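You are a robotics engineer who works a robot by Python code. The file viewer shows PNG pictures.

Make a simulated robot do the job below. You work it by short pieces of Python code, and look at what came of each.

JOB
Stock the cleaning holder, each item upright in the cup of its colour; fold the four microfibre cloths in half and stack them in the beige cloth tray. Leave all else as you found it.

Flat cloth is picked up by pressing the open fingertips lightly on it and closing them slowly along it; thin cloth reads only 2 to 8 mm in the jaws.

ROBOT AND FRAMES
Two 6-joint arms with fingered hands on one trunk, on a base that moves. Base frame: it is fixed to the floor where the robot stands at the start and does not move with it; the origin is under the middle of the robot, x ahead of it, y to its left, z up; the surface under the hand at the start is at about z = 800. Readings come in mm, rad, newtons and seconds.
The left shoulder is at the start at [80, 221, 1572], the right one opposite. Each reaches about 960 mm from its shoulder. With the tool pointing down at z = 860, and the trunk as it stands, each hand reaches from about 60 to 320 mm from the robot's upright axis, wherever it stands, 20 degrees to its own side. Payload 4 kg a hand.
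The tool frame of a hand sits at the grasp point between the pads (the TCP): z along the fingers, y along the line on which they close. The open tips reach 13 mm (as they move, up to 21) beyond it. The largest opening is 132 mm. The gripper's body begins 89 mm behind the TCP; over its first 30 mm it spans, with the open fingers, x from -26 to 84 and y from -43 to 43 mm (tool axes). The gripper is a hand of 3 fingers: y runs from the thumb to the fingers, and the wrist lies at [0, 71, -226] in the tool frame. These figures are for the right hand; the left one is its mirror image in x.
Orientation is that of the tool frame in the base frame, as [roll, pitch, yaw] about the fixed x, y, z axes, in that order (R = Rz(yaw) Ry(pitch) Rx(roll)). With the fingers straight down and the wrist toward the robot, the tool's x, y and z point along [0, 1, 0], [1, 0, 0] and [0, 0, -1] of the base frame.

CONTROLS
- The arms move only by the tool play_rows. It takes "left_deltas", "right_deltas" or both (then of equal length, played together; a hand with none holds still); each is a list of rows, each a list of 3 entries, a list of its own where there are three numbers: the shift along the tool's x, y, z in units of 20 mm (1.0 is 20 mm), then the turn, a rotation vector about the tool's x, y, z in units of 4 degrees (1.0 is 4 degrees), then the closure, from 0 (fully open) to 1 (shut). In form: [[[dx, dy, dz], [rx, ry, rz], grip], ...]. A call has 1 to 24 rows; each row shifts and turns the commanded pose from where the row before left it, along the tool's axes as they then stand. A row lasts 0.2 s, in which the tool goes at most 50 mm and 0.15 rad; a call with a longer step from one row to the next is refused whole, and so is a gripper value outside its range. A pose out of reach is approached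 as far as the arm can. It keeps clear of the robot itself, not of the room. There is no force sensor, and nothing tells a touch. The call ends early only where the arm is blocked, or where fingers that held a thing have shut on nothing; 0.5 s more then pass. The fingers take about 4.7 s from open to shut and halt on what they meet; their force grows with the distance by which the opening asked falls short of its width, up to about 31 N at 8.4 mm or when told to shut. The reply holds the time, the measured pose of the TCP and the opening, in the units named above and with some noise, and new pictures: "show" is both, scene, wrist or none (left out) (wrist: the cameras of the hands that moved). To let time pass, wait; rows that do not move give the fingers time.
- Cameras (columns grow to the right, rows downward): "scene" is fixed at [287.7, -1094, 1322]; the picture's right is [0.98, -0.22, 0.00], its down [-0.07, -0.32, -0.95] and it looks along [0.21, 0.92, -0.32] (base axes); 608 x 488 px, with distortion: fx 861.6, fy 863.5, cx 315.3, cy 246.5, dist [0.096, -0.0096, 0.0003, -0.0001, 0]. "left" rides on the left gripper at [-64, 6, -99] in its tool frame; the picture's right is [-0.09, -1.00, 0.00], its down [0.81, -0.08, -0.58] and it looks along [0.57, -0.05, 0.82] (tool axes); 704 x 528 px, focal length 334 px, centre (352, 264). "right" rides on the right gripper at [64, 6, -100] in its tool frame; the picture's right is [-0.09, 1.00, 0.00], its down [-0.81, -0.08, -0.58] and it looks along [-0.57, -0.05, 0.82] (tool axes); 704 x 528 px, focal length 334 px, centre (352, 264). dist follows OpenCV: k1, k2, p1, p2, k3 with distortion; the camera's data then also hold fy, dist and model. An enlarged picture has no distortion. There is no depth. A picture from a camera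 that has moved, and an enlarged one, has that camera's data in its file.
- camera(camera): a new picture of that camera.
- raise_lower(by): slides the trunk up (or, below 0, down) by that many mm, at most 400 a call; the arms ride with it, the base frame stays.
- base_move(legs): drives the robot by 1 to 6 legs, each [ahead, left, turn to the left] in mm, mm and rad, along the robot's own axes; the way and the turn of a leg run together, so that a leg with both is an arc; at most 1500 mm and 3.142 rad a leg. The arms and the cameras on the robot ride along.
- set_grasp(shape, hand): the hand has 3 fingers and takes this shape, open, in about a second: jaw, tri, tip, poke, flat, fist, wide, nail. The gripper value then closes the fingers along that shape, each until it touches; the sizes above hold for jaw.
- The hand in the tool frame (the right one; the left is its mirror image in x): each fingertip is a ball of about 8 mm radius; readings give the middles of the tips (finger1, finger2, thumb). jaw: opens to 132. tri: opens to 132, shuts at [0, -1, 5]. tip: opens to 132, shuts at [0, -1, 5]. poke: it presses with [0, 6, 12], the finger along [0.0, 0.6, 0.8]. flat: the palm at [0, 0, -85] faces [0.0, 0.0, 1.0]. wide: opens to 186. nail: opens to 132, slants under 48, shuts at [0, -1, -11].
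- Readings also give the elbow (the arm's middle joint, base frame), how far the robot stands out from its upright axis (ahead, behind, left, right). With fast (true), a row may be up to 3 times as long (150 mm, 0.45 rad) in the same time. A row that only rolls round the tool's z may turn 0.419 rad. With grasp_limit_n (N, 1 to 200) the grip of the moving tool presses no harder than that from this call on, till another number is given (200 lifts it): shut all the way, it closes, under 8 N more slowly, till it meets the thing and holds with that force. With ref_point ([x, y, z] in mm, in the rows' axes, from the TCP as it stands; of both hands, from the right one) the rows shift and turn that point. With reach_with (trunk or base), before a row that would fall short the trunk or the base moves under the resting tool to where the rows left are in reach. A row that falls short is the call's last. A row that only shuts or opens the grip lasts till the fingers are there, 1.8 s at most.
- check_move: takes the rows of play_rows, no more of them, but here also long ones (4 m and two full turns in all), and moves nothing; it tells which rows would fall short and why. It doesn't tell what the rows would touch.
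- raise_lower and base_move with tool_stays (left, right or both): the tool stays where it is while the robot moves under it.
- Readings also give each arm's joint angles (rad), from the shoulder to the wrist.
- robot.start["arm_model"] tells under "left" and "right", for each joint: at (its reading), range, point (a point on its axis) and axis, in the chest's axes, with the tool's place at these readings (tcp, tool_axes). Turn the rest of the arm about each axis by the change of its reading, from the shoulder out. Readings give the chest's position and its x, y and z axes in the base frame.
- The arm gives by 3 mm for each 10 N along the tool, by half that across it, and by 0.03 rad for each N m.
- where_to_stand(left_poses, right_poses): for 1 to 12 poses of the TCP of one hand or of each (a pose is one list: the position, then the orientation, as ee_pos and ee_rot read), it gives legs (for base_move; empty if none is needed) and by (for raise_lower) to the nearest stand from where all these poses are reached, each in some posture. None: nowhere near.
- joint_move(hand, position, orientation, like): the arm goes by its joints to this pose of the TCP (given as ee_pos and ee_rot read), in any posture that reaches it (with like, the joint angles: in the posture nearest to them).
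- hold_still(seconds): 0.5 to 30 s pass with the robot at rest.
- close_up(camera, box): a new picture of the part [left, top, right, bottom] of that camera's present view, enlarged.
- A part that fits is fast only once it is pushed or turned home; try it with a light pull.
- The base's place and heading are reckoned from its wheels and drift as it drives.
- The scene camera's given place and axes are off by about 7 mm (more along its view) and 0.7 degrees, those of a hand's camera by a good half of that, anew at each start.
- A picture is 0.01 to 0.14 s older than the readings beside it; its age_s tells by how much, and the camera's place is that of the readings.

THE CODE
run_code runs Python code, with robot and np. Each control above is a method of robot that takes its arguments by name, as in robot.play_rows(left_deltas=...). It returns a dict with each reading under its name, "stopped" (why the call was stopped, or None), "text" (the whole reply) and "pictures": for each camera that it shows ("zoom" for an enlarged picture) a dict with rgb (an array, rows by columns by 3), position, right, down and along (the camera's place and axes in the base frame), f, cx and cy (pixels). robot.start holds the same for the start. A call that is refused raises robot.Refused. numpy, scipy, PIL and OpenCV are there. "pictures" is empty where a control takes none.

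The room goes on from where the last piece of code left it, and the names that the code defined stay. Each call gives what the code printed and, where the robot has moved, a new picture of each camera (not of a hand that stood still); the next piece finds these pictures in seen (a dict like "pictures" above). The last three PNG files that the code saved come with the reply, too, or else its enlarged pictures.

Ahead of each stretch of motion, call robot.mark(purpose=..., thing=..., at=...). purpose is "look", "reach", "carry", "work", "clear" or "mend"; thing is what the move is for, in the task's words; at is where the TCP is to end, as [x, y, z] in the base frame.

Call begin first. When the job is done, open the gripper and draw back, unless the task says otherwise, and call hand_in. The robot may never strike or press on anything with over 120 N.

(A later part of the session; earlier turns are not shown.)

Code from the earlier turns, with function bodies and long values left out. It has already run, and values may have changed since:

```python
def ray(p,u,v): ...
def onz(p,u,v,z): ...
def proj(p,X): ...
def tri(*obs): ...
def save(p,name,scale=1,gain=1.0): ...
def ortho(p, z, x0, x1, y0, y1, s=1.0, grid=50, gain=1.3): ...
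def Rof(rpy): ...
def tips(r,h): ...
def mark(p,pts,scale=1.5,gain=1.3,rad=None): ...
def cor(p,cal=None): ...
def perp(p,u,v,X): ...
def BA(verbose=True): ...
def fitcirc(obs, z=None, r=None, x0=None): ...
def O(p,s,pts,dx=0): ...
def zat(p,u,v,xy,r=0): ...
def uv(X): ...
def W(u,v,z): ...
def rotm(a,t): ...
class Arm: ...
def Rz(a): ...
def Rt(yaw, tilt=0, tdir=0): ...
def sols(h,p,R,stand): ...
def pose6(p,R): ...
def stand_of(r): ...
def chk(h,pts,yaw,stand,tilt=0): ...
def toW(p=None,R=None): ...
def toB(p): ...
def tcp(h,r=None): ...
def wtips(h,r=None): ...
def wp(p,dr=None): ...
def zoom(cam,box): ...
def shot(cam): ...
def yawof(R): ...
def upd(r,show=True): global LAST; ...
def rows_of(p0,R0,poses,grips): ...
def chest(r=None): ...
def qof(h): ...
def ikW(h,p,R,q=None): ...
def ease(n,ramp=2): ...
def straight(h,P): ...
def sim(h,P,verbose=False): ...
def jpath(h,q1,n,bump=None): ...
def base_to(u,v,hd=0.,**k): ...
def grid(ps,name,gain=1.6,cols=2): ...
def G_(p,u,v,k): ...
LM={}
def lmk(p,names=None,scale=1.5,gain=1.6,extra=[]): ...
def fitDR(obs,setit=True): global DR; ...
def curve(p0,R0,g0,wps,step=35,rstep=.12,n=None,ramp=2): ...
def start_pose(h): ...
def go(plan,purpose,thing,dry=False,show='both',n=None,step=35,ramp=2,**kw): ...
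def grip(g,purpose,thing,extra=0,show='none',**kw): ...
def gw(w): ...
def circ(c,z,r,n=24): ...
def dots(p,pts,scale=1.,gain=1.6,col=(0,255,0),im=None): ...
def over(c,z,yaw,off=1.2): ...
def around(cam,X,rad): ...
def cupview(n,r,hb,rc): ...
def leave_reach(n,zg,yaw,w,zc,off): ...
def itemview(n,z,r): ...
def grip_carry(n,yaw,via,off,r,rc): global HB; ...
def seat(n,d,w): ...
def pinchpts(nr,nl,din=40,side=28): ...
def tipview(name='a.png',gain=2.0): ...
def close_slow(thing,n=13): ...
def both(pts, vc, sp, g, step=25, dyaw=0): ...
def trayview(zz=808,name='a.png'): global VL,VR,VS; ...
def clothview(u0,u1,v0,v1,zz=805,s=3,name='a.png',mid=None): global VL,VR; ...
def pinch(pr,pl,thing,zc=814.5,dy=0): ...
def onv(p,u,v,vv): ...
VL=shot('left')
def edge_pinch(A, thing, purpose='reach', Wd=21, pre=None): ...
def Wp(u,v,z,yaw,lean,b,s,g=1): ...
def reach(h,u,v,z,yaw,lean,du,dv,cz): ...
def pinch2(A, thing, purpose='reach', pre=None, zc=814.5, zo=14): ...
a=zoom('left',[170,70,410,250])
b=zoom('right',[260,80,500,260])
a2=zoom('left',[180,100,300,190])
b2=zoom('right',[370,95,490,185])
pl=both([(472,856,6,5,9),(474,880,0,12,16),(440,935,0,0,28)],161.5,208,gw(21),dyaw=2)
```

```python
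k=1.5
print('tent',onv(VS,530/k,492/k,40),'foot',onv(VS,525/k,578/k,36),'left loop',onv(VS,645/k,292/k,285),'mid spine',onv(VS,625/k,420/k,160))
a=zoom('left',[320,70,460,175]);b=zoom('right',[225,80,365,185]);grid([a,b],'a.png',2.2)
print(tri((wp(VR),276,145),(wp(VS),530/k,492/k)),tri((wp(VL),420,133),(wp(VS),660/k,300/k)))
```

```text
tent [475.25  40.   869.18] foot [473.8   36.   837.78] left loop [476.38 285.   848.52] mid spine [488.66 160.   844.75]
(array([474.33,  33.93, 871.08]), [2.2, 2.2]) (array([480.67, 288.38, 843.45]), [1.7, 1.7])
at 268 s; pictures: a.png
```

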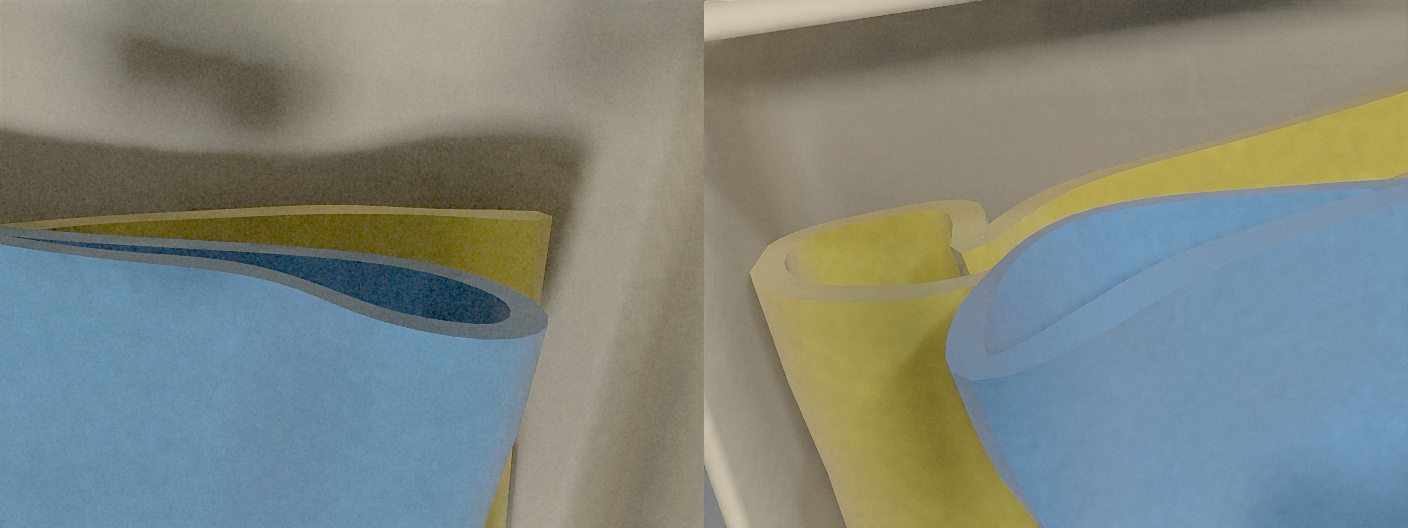

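```python
pl={'right':[Wp(447,50,888,178,-10,14,20),Wp(455,49,867,178,-16,8,12),Wp(474,49,857,178,-20,6,10),Wp(477,49,840,178,-20,0,7),Wp(477,49,840,178,-20,0,7),Wp(468,52,875,178,-14,14,18),Wp(436,58,925,178,0,0,26,gw(10))],
    'left':[Wp(447,272,880,182,-10,14,20),Wp(450,273,855,182,-16,8,12),Wp(464,273,846,182,-20,6,10),Wp(470,273,837,182,-20,0,7),Wp(470,273,837,182,-20,0,7),Wp(464,271,875,182,-14,14,18),Wp(436,265,925,182,0,0,26,gw(10))]}
p1={h:w[:4] for h,w in pl.items()};p2={h:w[5:] for h,w in pl.items()}
go(p1,'work','blue cloth',show='none')
tipview('c.png')
go(p2,'clear','blue cloth',show='none')
trayview(822)
```

```text
left [469.5 272.6 837.4] yaw -177.7 z [0.346, -0.002, -0.938] w 0.0 q [-0.42 -0.31  1.67 -0.86 -0.52 -2.1 ]
right [476.5  48.4 840.9] yaw 177.6 z [0.344, -0.004, -0.939] w 0.0 q [-0.48 -0.27  1.66 -0.89 -0.58 -2.06]
t 271.5 chest [80.1, 135.7, 1501.7] base [ 20.05 151.03] 0.06
left [436.8 265.4 925.1] yaw -178.1 z [0.001, -0.002, -1.0] w 9.9 q [-0.39 -0.25  1.99 -0.3  -1.11 -2.68]
right [436.4  58.3 924.3] yaw 178.3 z [-0.002, 0.0, -1.0] w 10.2 q [-0.45 -0.22  1.97 -0.34 -1.13 -2.62]
t 273.6 chest [80.5, 135.6, 1501.7] base [ 20.01 151.13] 0.06
at 274 s; pictures: scene, right, left, c.png, a.png, b.png
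```

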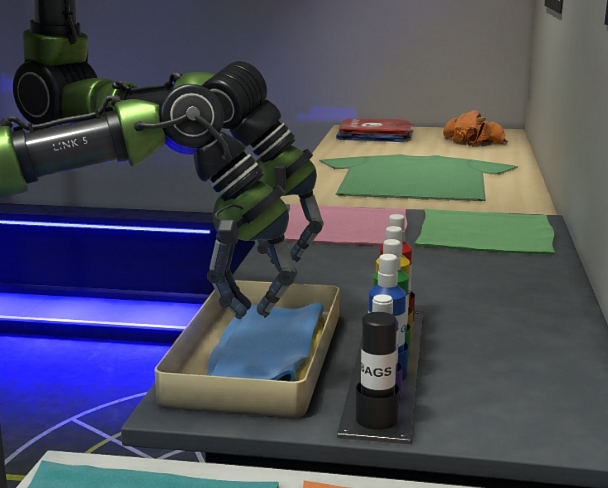

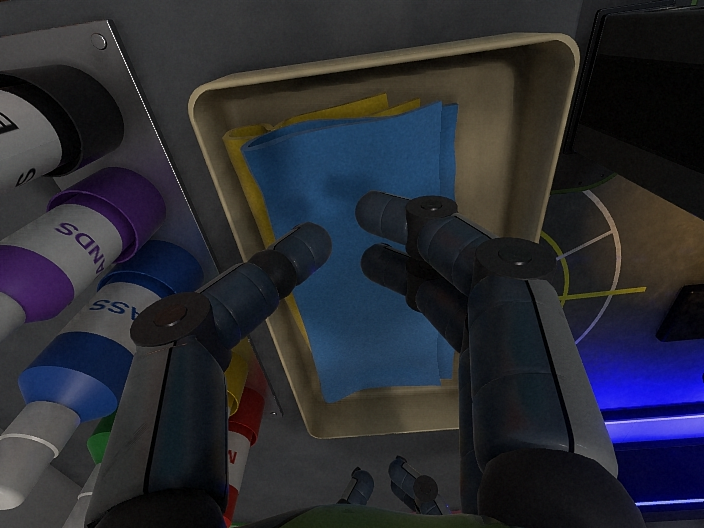

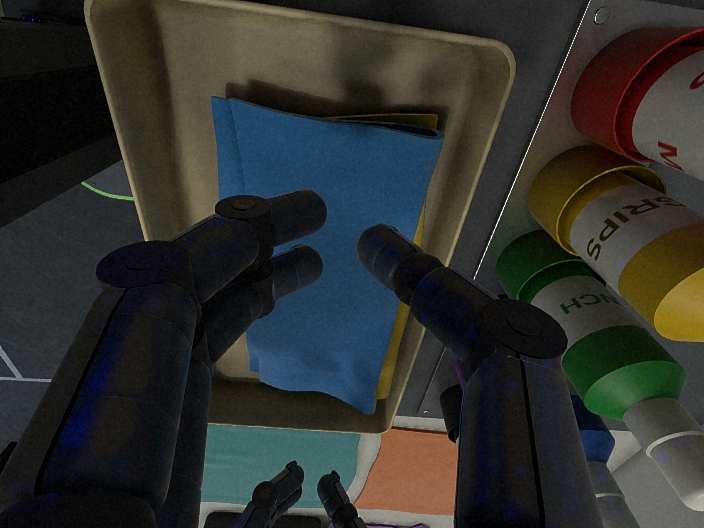

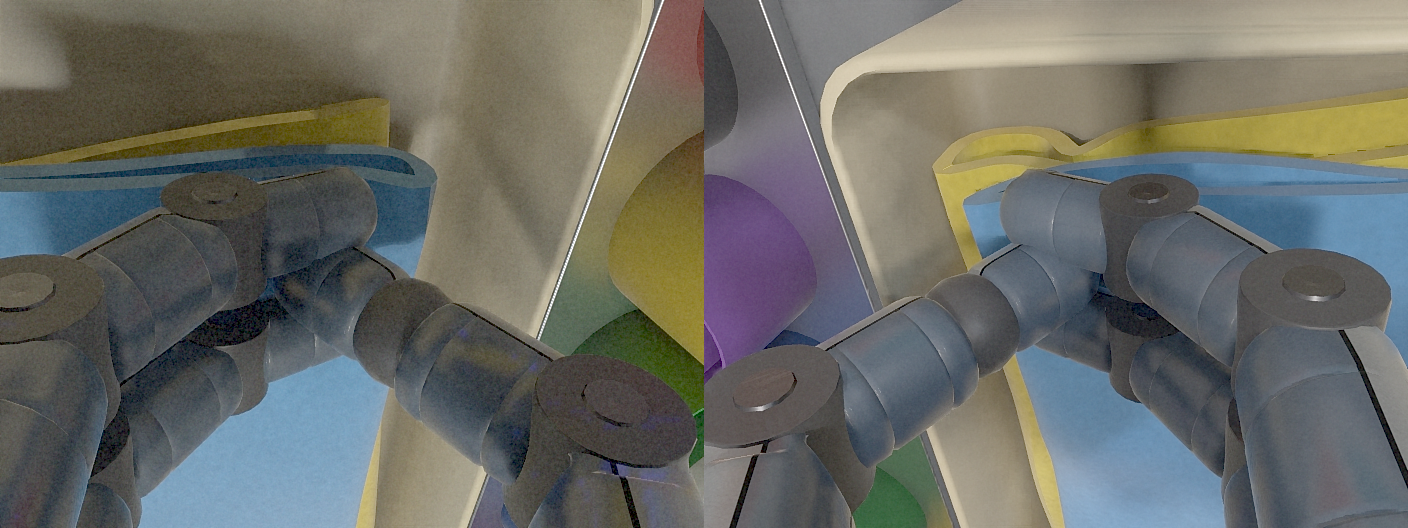

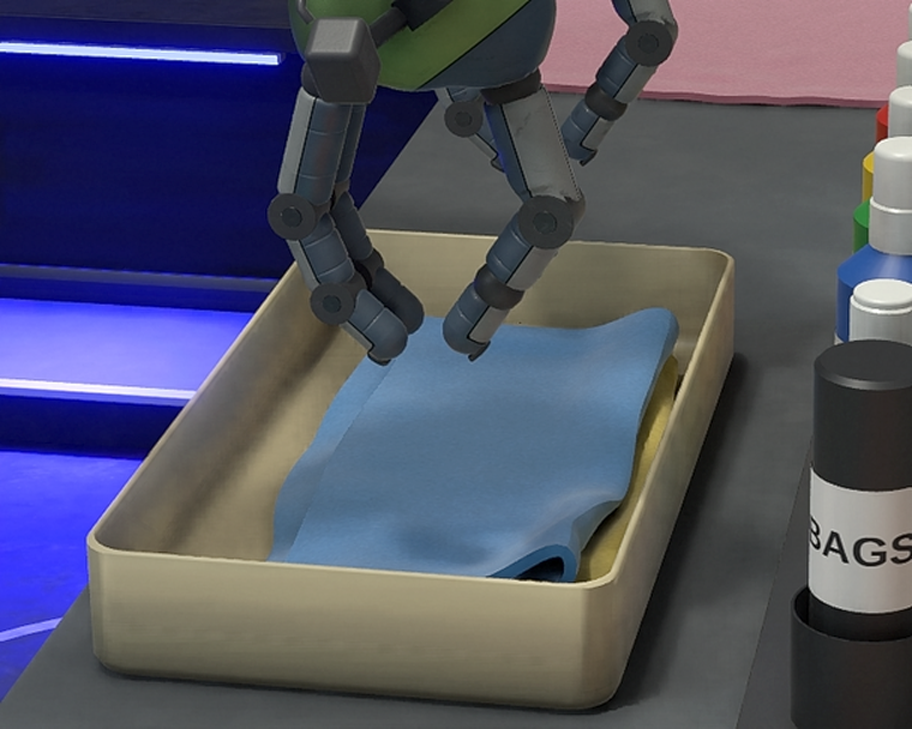

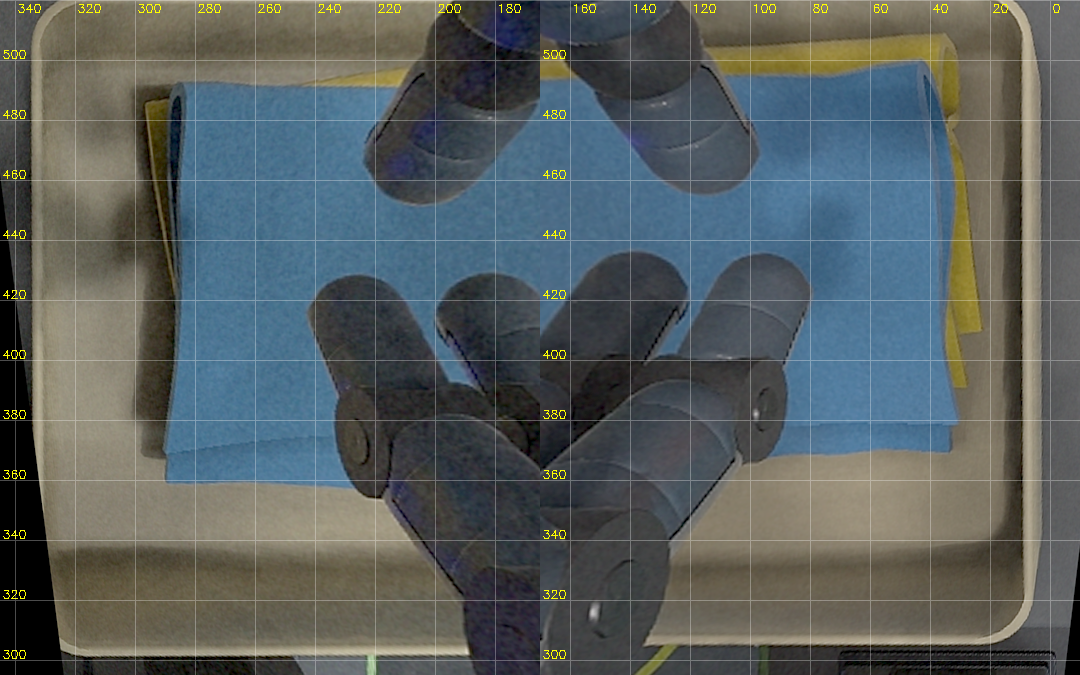

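```python
robot.mark(purpose='reach',thing='pink cloth',at=toB((455,722,815)).round(1).tolist())
r=base_to(32,818)
R_,L_=shot('right'),shot('left')
clothview(290,610,675,975,zz=805,s=3)
```

```text
leg [ 12.36 666.87] -0.0011147910717336784
left [454.4 944.  925.2] yaw -178.1 z [0.001, 0.0, -1.0] w 9.0 q [-0.39 -0.25  1.99 -0.3  -1.11 -2.68]
right [453.3 736.8 924.2] yaw 178.2 z [0.0, 0.002, -1.0] w 10.2 q [-0.45 -0.22  1.97 -0.34 -1.13 -2.61]
t 277.6 chest [347.0, 759.6, 1501.7] base [ 33.88 832.15] -0.17
at 278 s; pictures: scene, right, left, a.png
```

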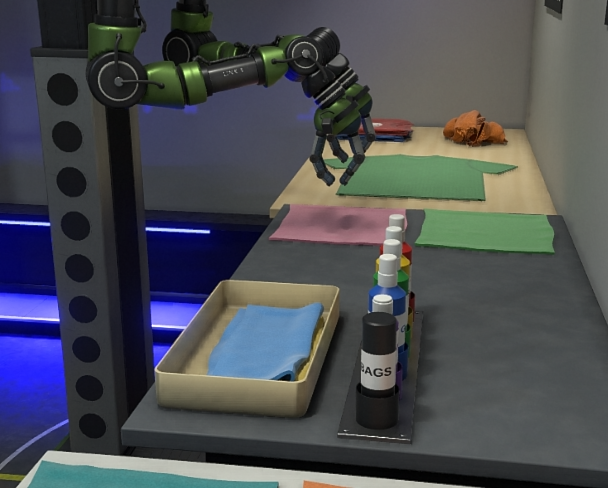

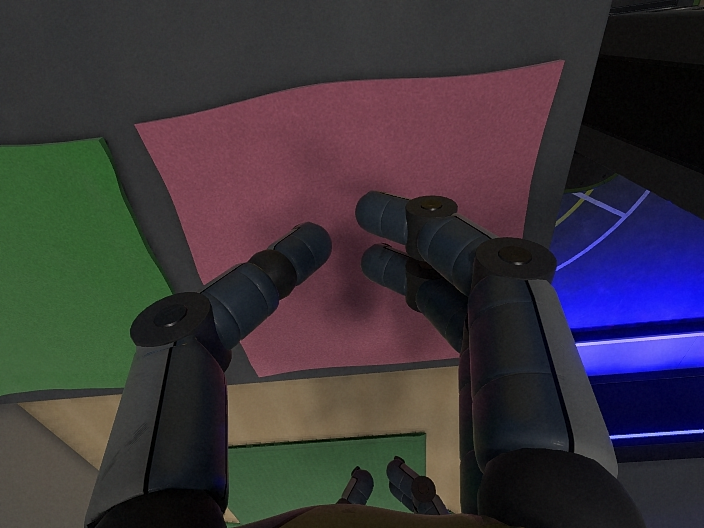

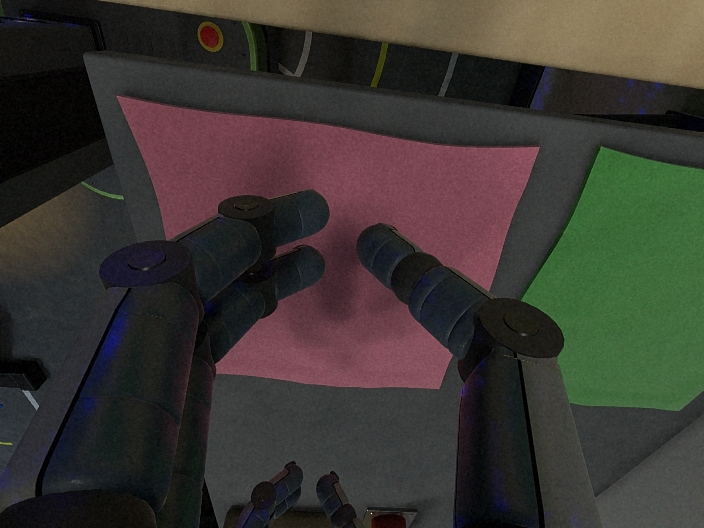

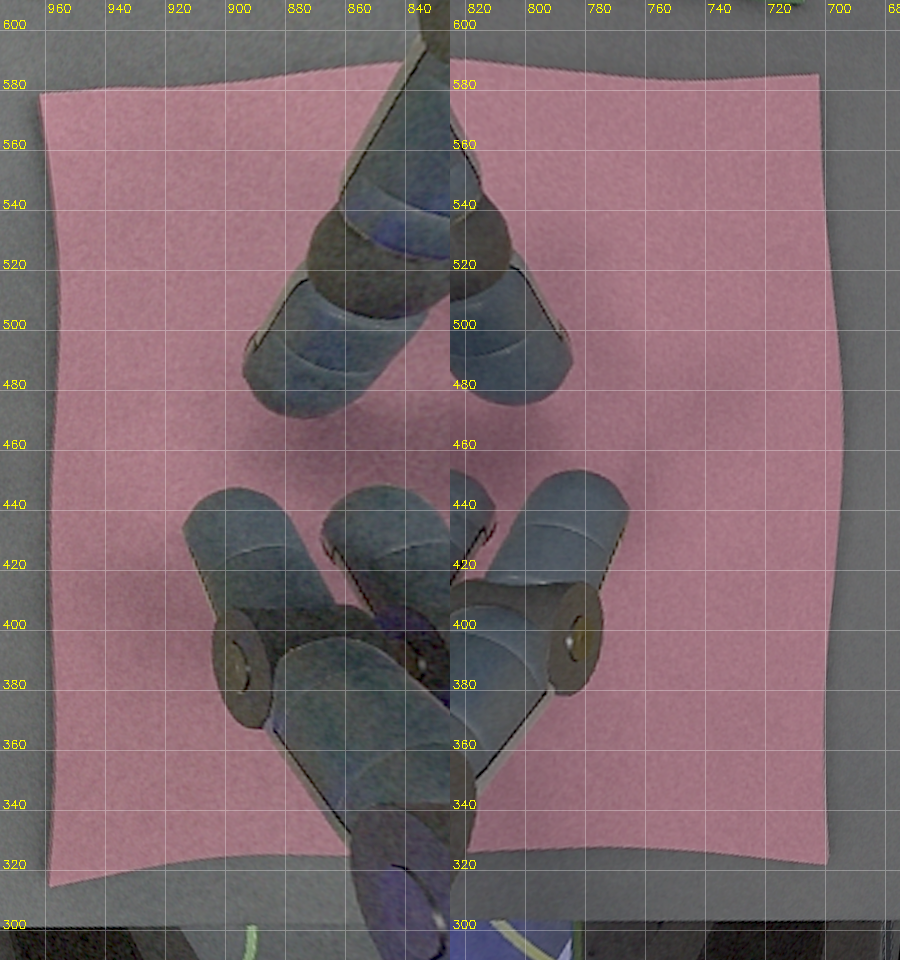

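```python
PR,PL=R_,L_
pinch2({'right':((462,722),179,37),'left':((458,930),183,37)},'pink cloth')
fitDR([(PR,563,61,LM['pnk_nr']),(PR,136,125,LM['pnk_fr']),(PR,258,377,LM['pnk_fl']),(PR,102,140,LM['grn_nr']),(PL,539,148,LM['pnk_fl']),(PL,440,388,LM['pnk_fr']),(PL,679,410,LM['grn_fr'])])
tipview()
c=zoom('scene',[260,160,420,260]);save(c['rgb'],'b.png',1.2,1.3)
```

```text
left [457.5 931.  817. ] yaw -177.1 z [-0.002, 0.002, -1.0] w 35.8 q [-0.43 -0.19  1.63 -0.41 -0.84 -2.48]
right [461.8 723.2 817. ] yaw 179.2 z [0.006, -0.0, -1.0] w 37.4 q [-0.39 -0.2   1.63 -0.36 -0.81 -2.57]
t 280.0 chest [346.6, 762.2, 1501.9] base [ 33.76 832.43] -0.17
left [457.3 931.5 814.9] yaw -177.0 z [-0.004, 0.002, -1.0] w 8.6 q [-0.43 -0.19  1.62 -0.41 -0.84 -2.48]
right [461.3 723.4 815.2] yaw 179.2 z [0.004, -0.0, -1.0] w 9.3 q [-0.39 -0.2   1.62 -0.36 -0.8  -2.57]
t 283.1 chest [347.3, 761.9, 1501.7] base [ 33.76 832.43] -0.17
[[12.4, 6.7, 2.0], [-11.8, 7.4, 1.6], [0.4, -3.8, -0.3]] [[-11.4, 6.8, 2.2], [11.7, 6.1, 3.4], [0.2, -6.3, 0.1]]
DR [ -8.03 -10.22] 0.38 res [1.44 1.68 1.76 3.08 3.29 1.71 0.48]
at 283 s; pictures: scene, right, left, a.png, b.png
```

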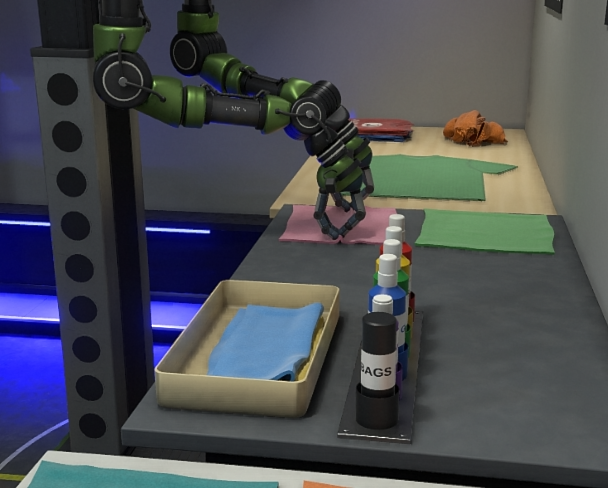

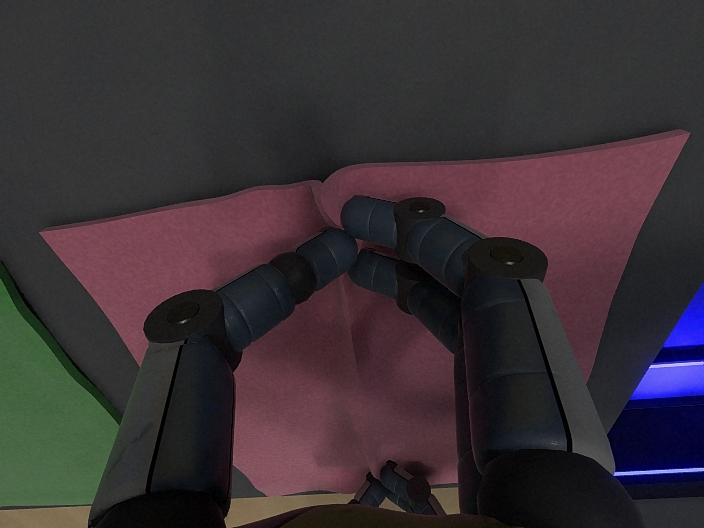

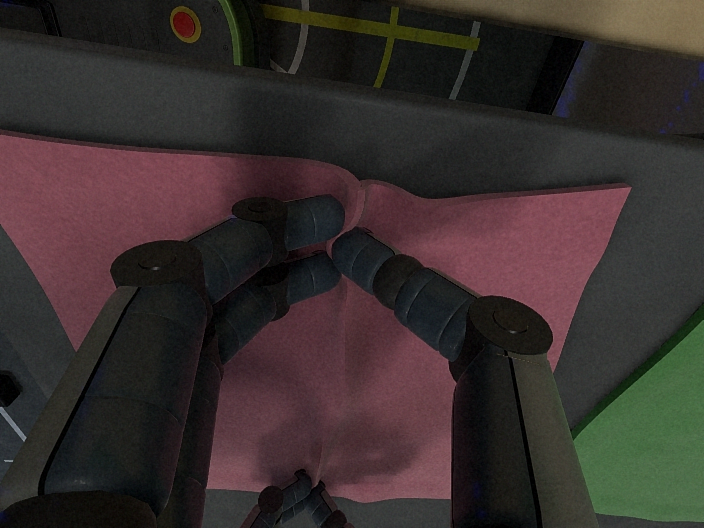

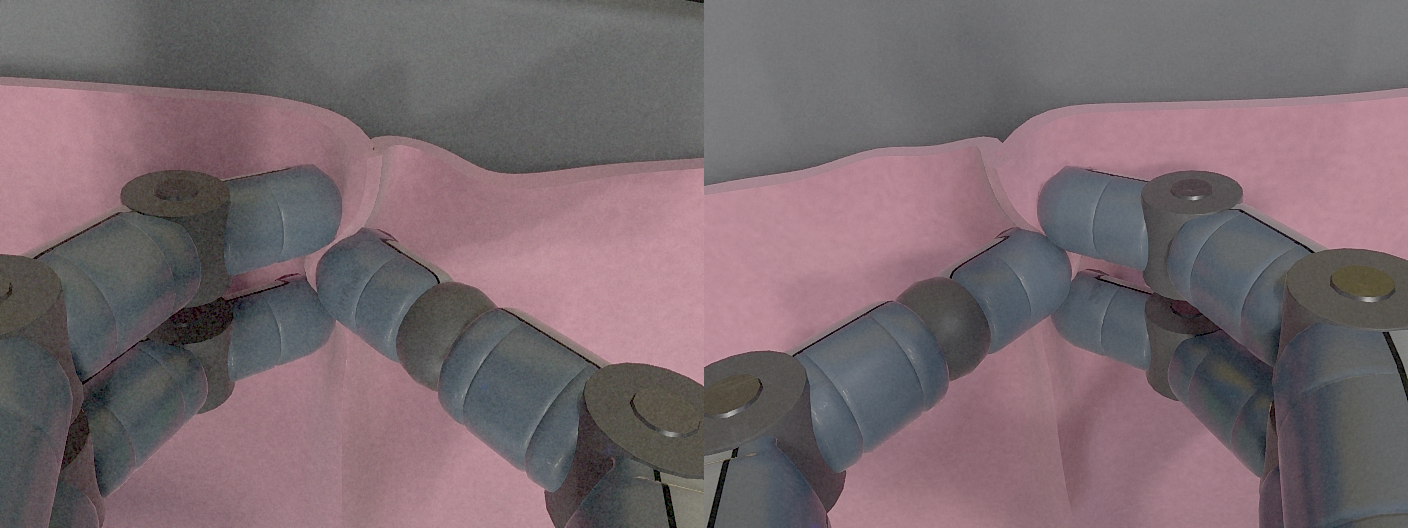

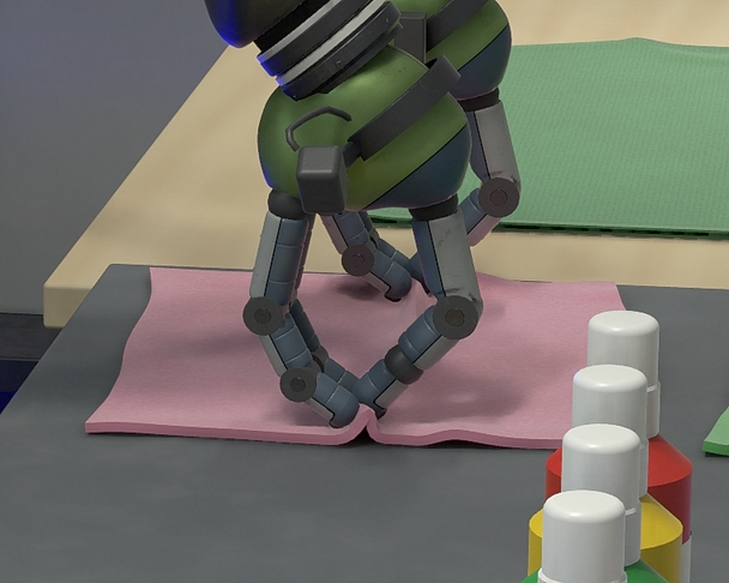

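```python
pr,pl_=tcp('right')[0],tcp('left')[0];print(pr,pl_)
vc=(pr[1]+pl_[1])/2
pl={'right':[Wp(pr[0],pr[1],860,179,0,15,14),Wp(pr[0]+2,pr[1],930,178.5,0,30,28),Wp(482,vc-104,1018,178,0,0,30)],
    'left':[Wp(pl_[0],pl_[1],860,183,0,15,14),Wp(pl_[0]+3,pl_[1],930,182.5,0,30,28),Wp(482,vc+104,1018,182,0,0,30)]}
go(pl,'carry','pink cloth',show='none')
c=zoom('scene',[250,80,450,240]);save(c['rgb'],'b.png',1.3,1.3)
```

```text
[457.78 718.35 815.2 ] [453.34 926.46 814.9 ]
left [ 481.8  926.9 1017.4] yaw -178.0 z [0.002, 0.002, -1.0] w 8.3 q [-0.39 -0.1   2.14 -0.28 -1.38 -2.76]
right [ 482.7  718.3 1017.4] yaw 177.9 z [-0.006, 0.0, -1.0] w 9.3 q [-0.37 -0.1   2.14 -0.26 -1.39 -2.77]
t 286.2 chest [348.2, 761.4, 1501.7] base [ 30.03 826.44] -0.05
at 286 s; pictures: scene, right, left, b.png
```

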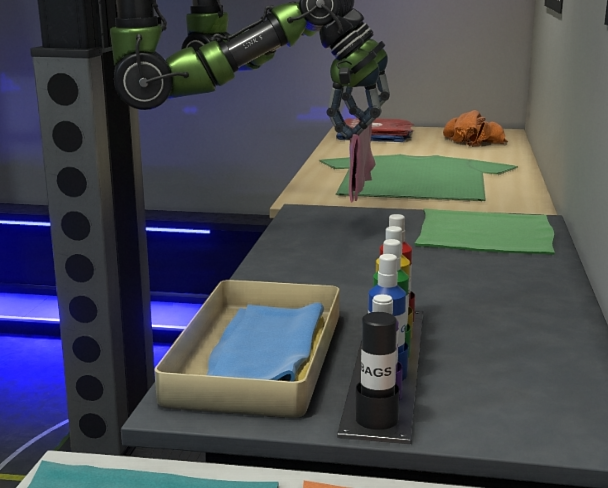

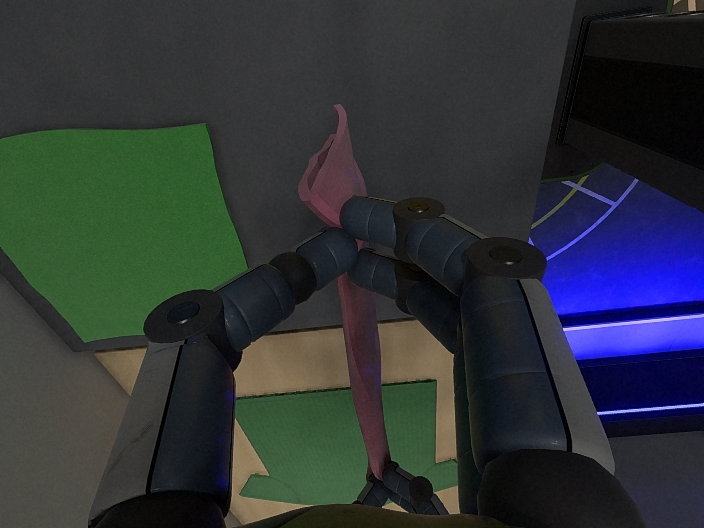

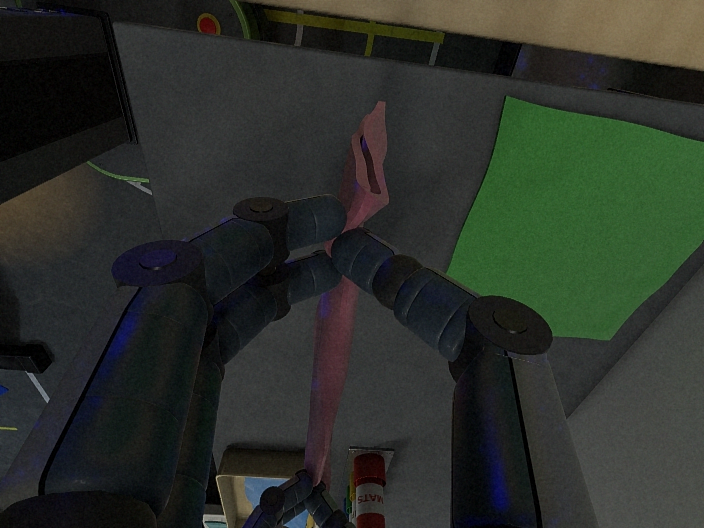

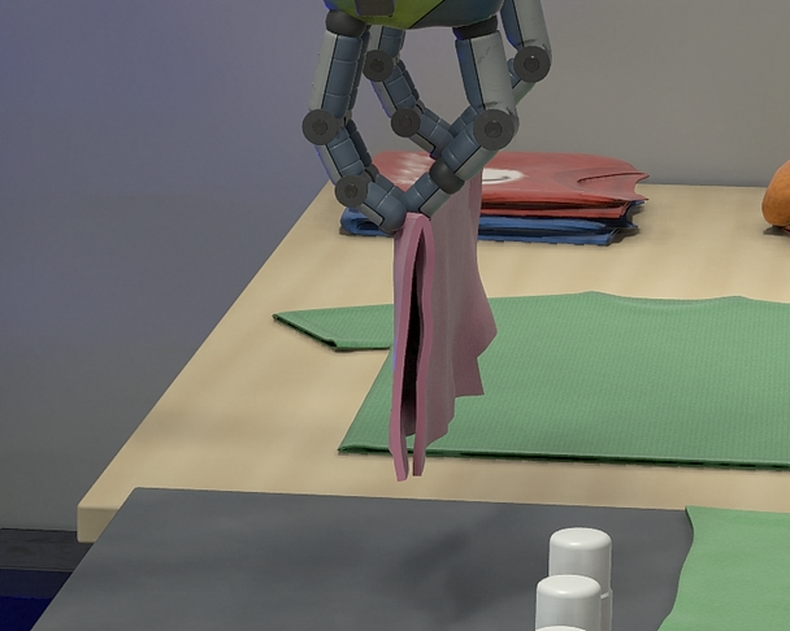

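```python
robot.mark(purpose='carry',thing='pink cloth',at=toB((482,60,1018)).round(1).tolist())
r=base_to(28,167)
R_,L_=shot('right'),shot('left')
c=zoom('scene',[210,180,430,356]);save(c['rgb'],'a.png',1.5,1.3)
```

```text
leg [  -1.75 -659.44] 0.000844415327368897
left [ 481.9  246.7 1017.5] yaw -178.0 z [0.002, -0.003, -1.0] w 8.3 q [-0.39 -0.1   2.14 -0.27 -1.38 -2.76]
right [ 483.7   38.3 1017.4] yaw 177.9 z [-0.006, -0.002, -1.0] w 9.3 q [-0.37 -0.1   2.14 -0.26 -1.39 -2.77]
t 290.3 chest [96.6, 129.7, 1501.7] base [ 31.52 146.55] -0.16
at 290 s; pictures: scene, right, left, a.png
```

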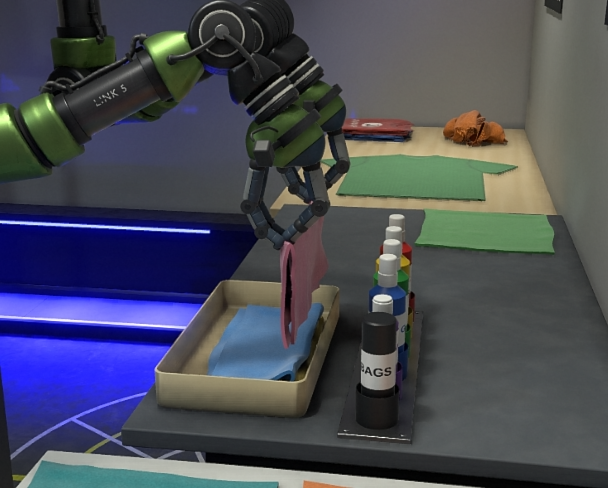

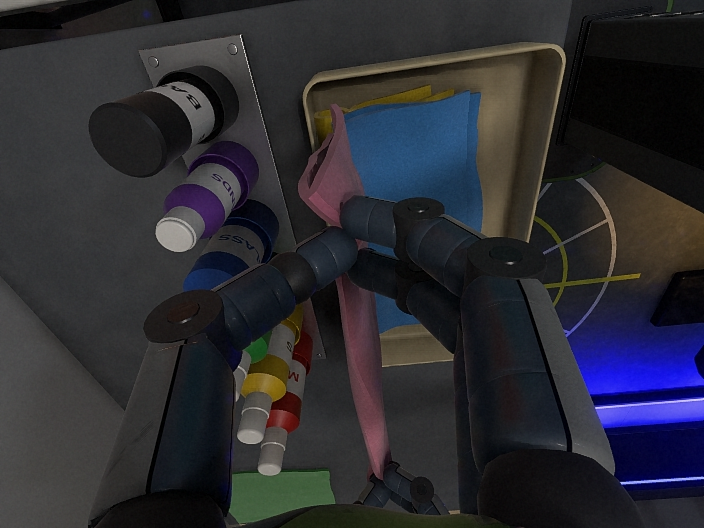

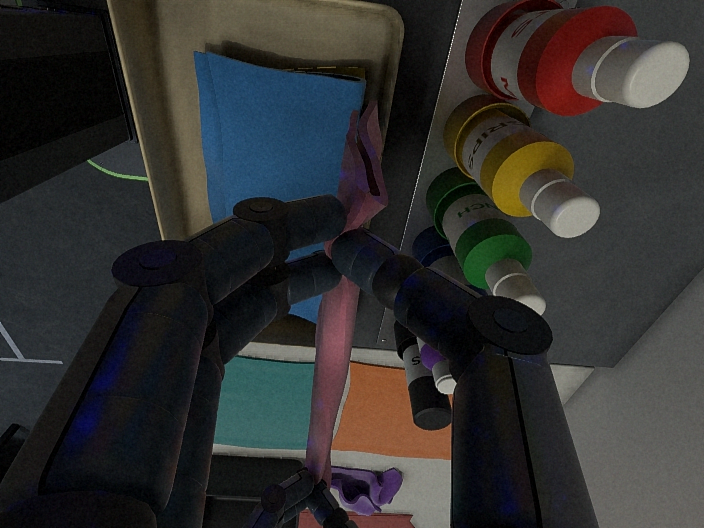

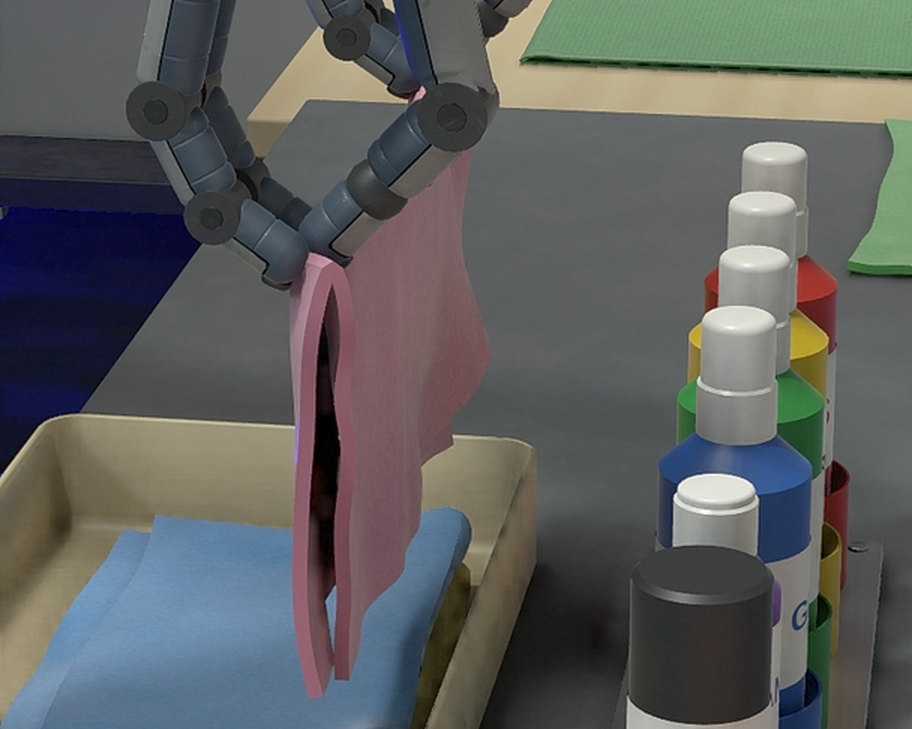

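```python
fitDR([(R_,233,48,LM['screwA']),(R_,241,35,LM['plA']),(R_,155,62,LM['screwB']),(R_,139,51,LM['plB']),(R_,319,354,LM['screwC']),(L_,383,340,LM['screwA'])])
print(tcp('right')[0],tcp('left')[0])
A,B,S=wp(R_),wp(L_),wp(c)
print('R near',tri((A,337,105),(S,316/1.5,696/1.5)),'far',onv(c,343/1.5,679/1.5,25))
print('L far',tri((B,381,102),(S,490/1.5,358/1.5)),'near',tri((B,357,112),(S,452/1.5,446/1.5)))
a=zoom('left',[310,85,430,215]);b=zoom('right',[275,85,395,215]);grid([a,b],'a.png',2.2)
print('blue L spine',onv(c,450/1.5,508/1.5,283))
```

```text
DR [-10.04  -1.04] 0.44 res [0.64 0.61 0.79 0.43 1.71 1.61]
[ 481.61   47.98 1017.4 ] [ 479.64  256.4  1017.5 ]
R near (array([484.6 ,  19.52, 888.45]), [0.9, 0.9]) far [492.44  25.   892.  ]
L far (array([497.37, 286.56, 899.39]), [0.0, 0.0]) near (array([485.33, 273.78, 869.89]), [0.3, 0.3])
blue L spine [483.45 283.   842.32]
at 290 s; pictures: a.png
```

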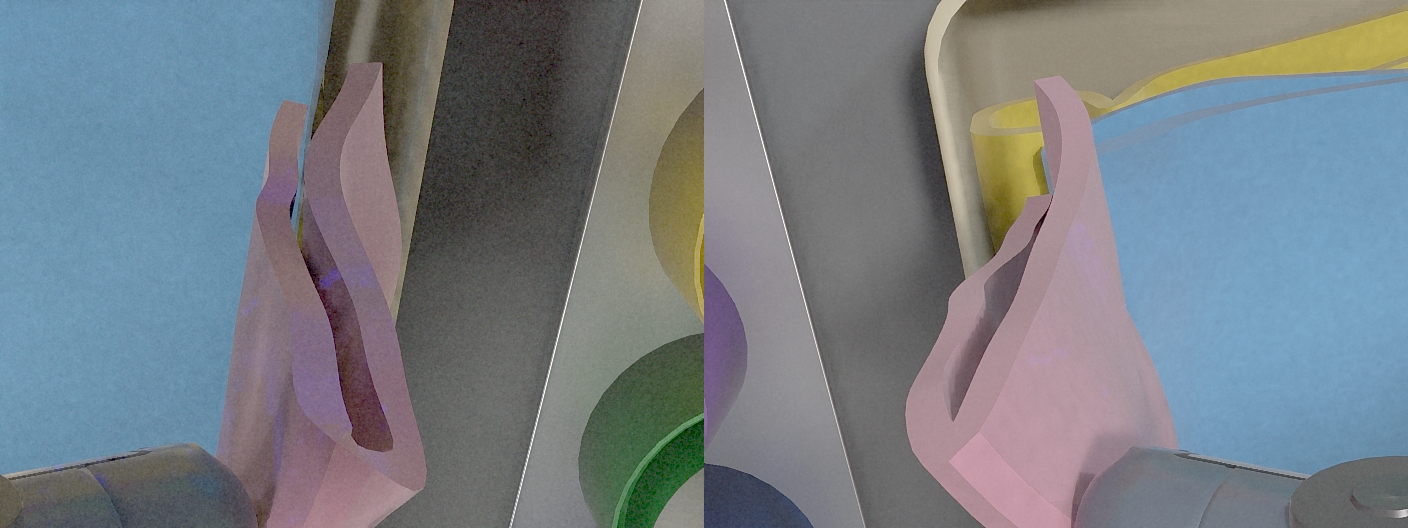

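```python
pl={'right':[Wp(476,58,992,178,0,8,18),Wp(473,59,979,178,0,6,14),Wp(450,59,956,178,-3,15,18),Wp(415,59,910,178,-6,20,20),Wp(391,59,874,178,-10,0,18)],
    'left':[Wp(474,266,998,182,0,8,18),Wp(472,267,986,182,0,6,14),Wp(450,267,962,182,-3,15,18),Wp(419,267,914,182,-6,20,20),Wp(397,267,876,182,-10,0,18)]}
go(pl,'carry','pink cloth',show='none')
trayview(835)
a=zoom('left',[320,70,560,250]);b=zoom('right',[130,80,370,260]);grid([a,b],'c.png',2.2)
```

```text
left [396.7 265.7 876.4] yaw -177.7 z [0.174, -0.002, -0.985] w 8.3 q [-0.56 -0.45  1.95 -0.62 -0.82 -2.28]
right [390.6  58.4 874.1] yaw 177.9 z [0.172, 0.008, -0.985] w 9.0 q [-0.63 -0.44  1.94 -0.66 -0.86 -2.19]
t 293.5 chest [94.7, 128.6, 1501.7] base [ 29.34 155.55] -0.1
at 293 s; pictures: scene, right, left, a.png, b.png, c.png
```

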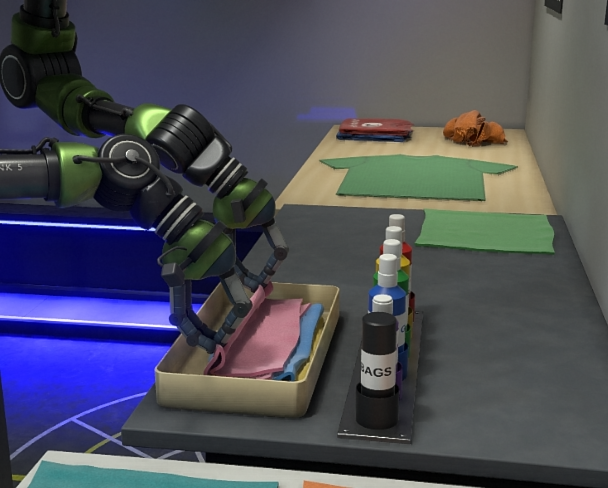

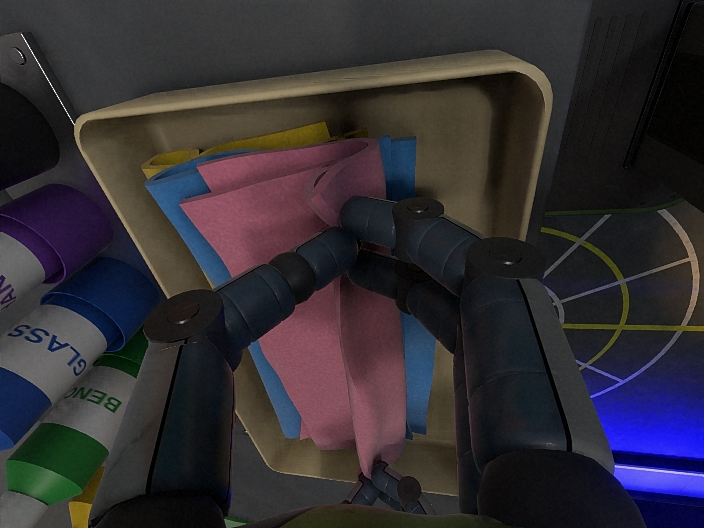

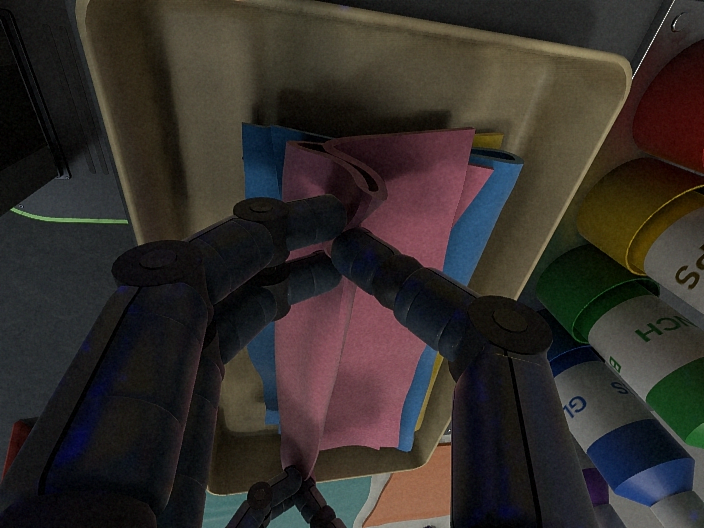

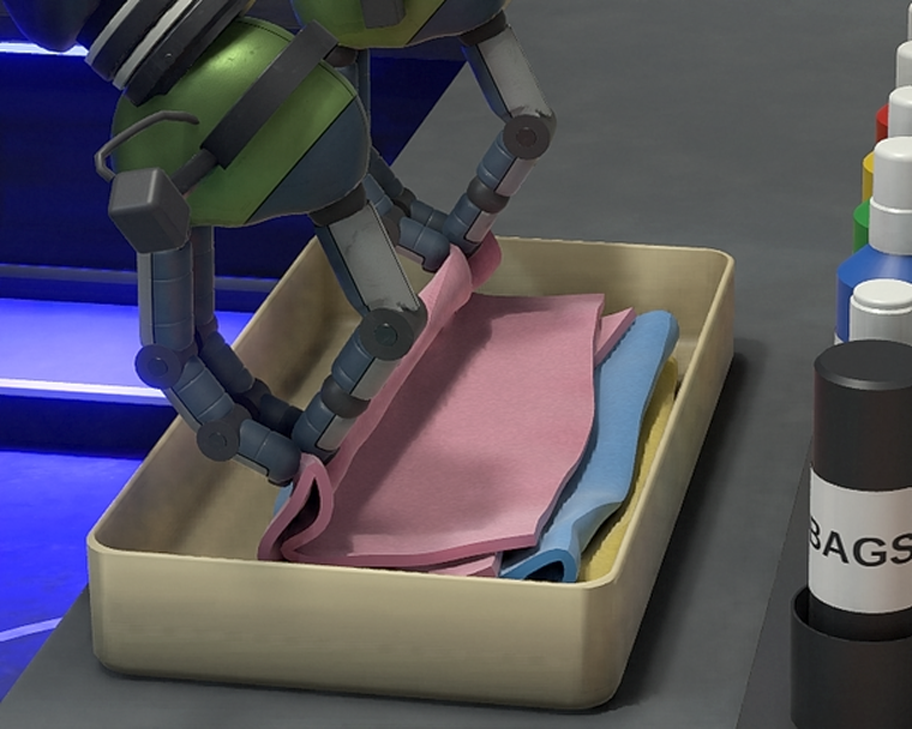

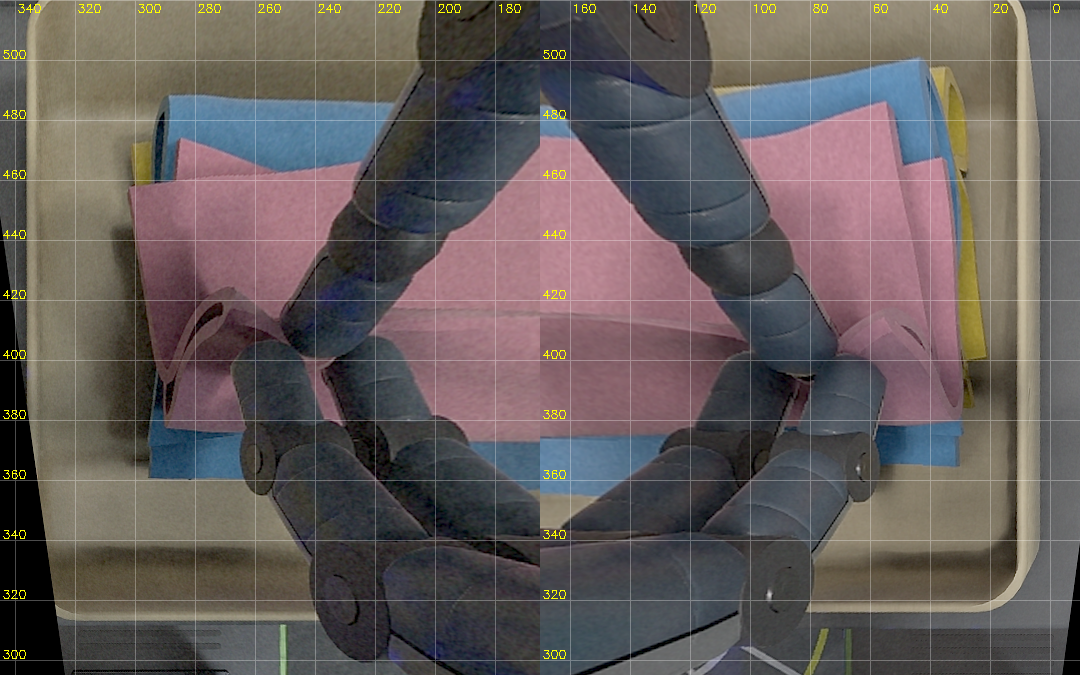

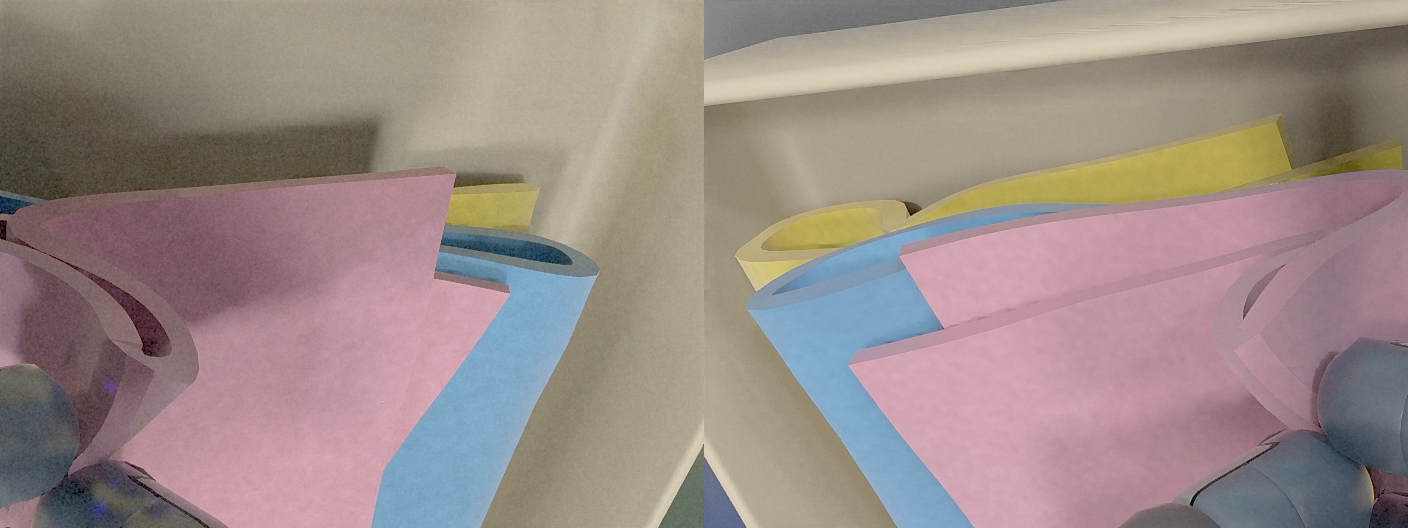

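```python
pl={'right':[Wp(370,59,873,178,-7,8,12),Wp(351,59,863,178,-2,0,10)],
    'left':[Wp(376,267,875,182,-7,8,12),Wp(356,267,863,182,-2,0,10)]}
go(pl,'carry','pink cloth',show='none')
trayview(838)
```

```text
left [355.9 267.9 862.5] yaw -178.2 z [0.034, 0.003, -0.999] w 8.3 q [-0.58 -0.47  1.97 -0.5  -0.92 -2.35]
right [350.8  58.5 863. ] yaw 178.1 z [0.038, -0.008, -0.999] w 9.0 q [-0.68 -0.46  1.96 -0.56 -0.98 -2.24]
t 296.0 chest [94.6, 128.7, 1501.7] base [ 29.34 155.55] -0.1
at 296 s; pictures: scene, right, left, a.png, b.png
```

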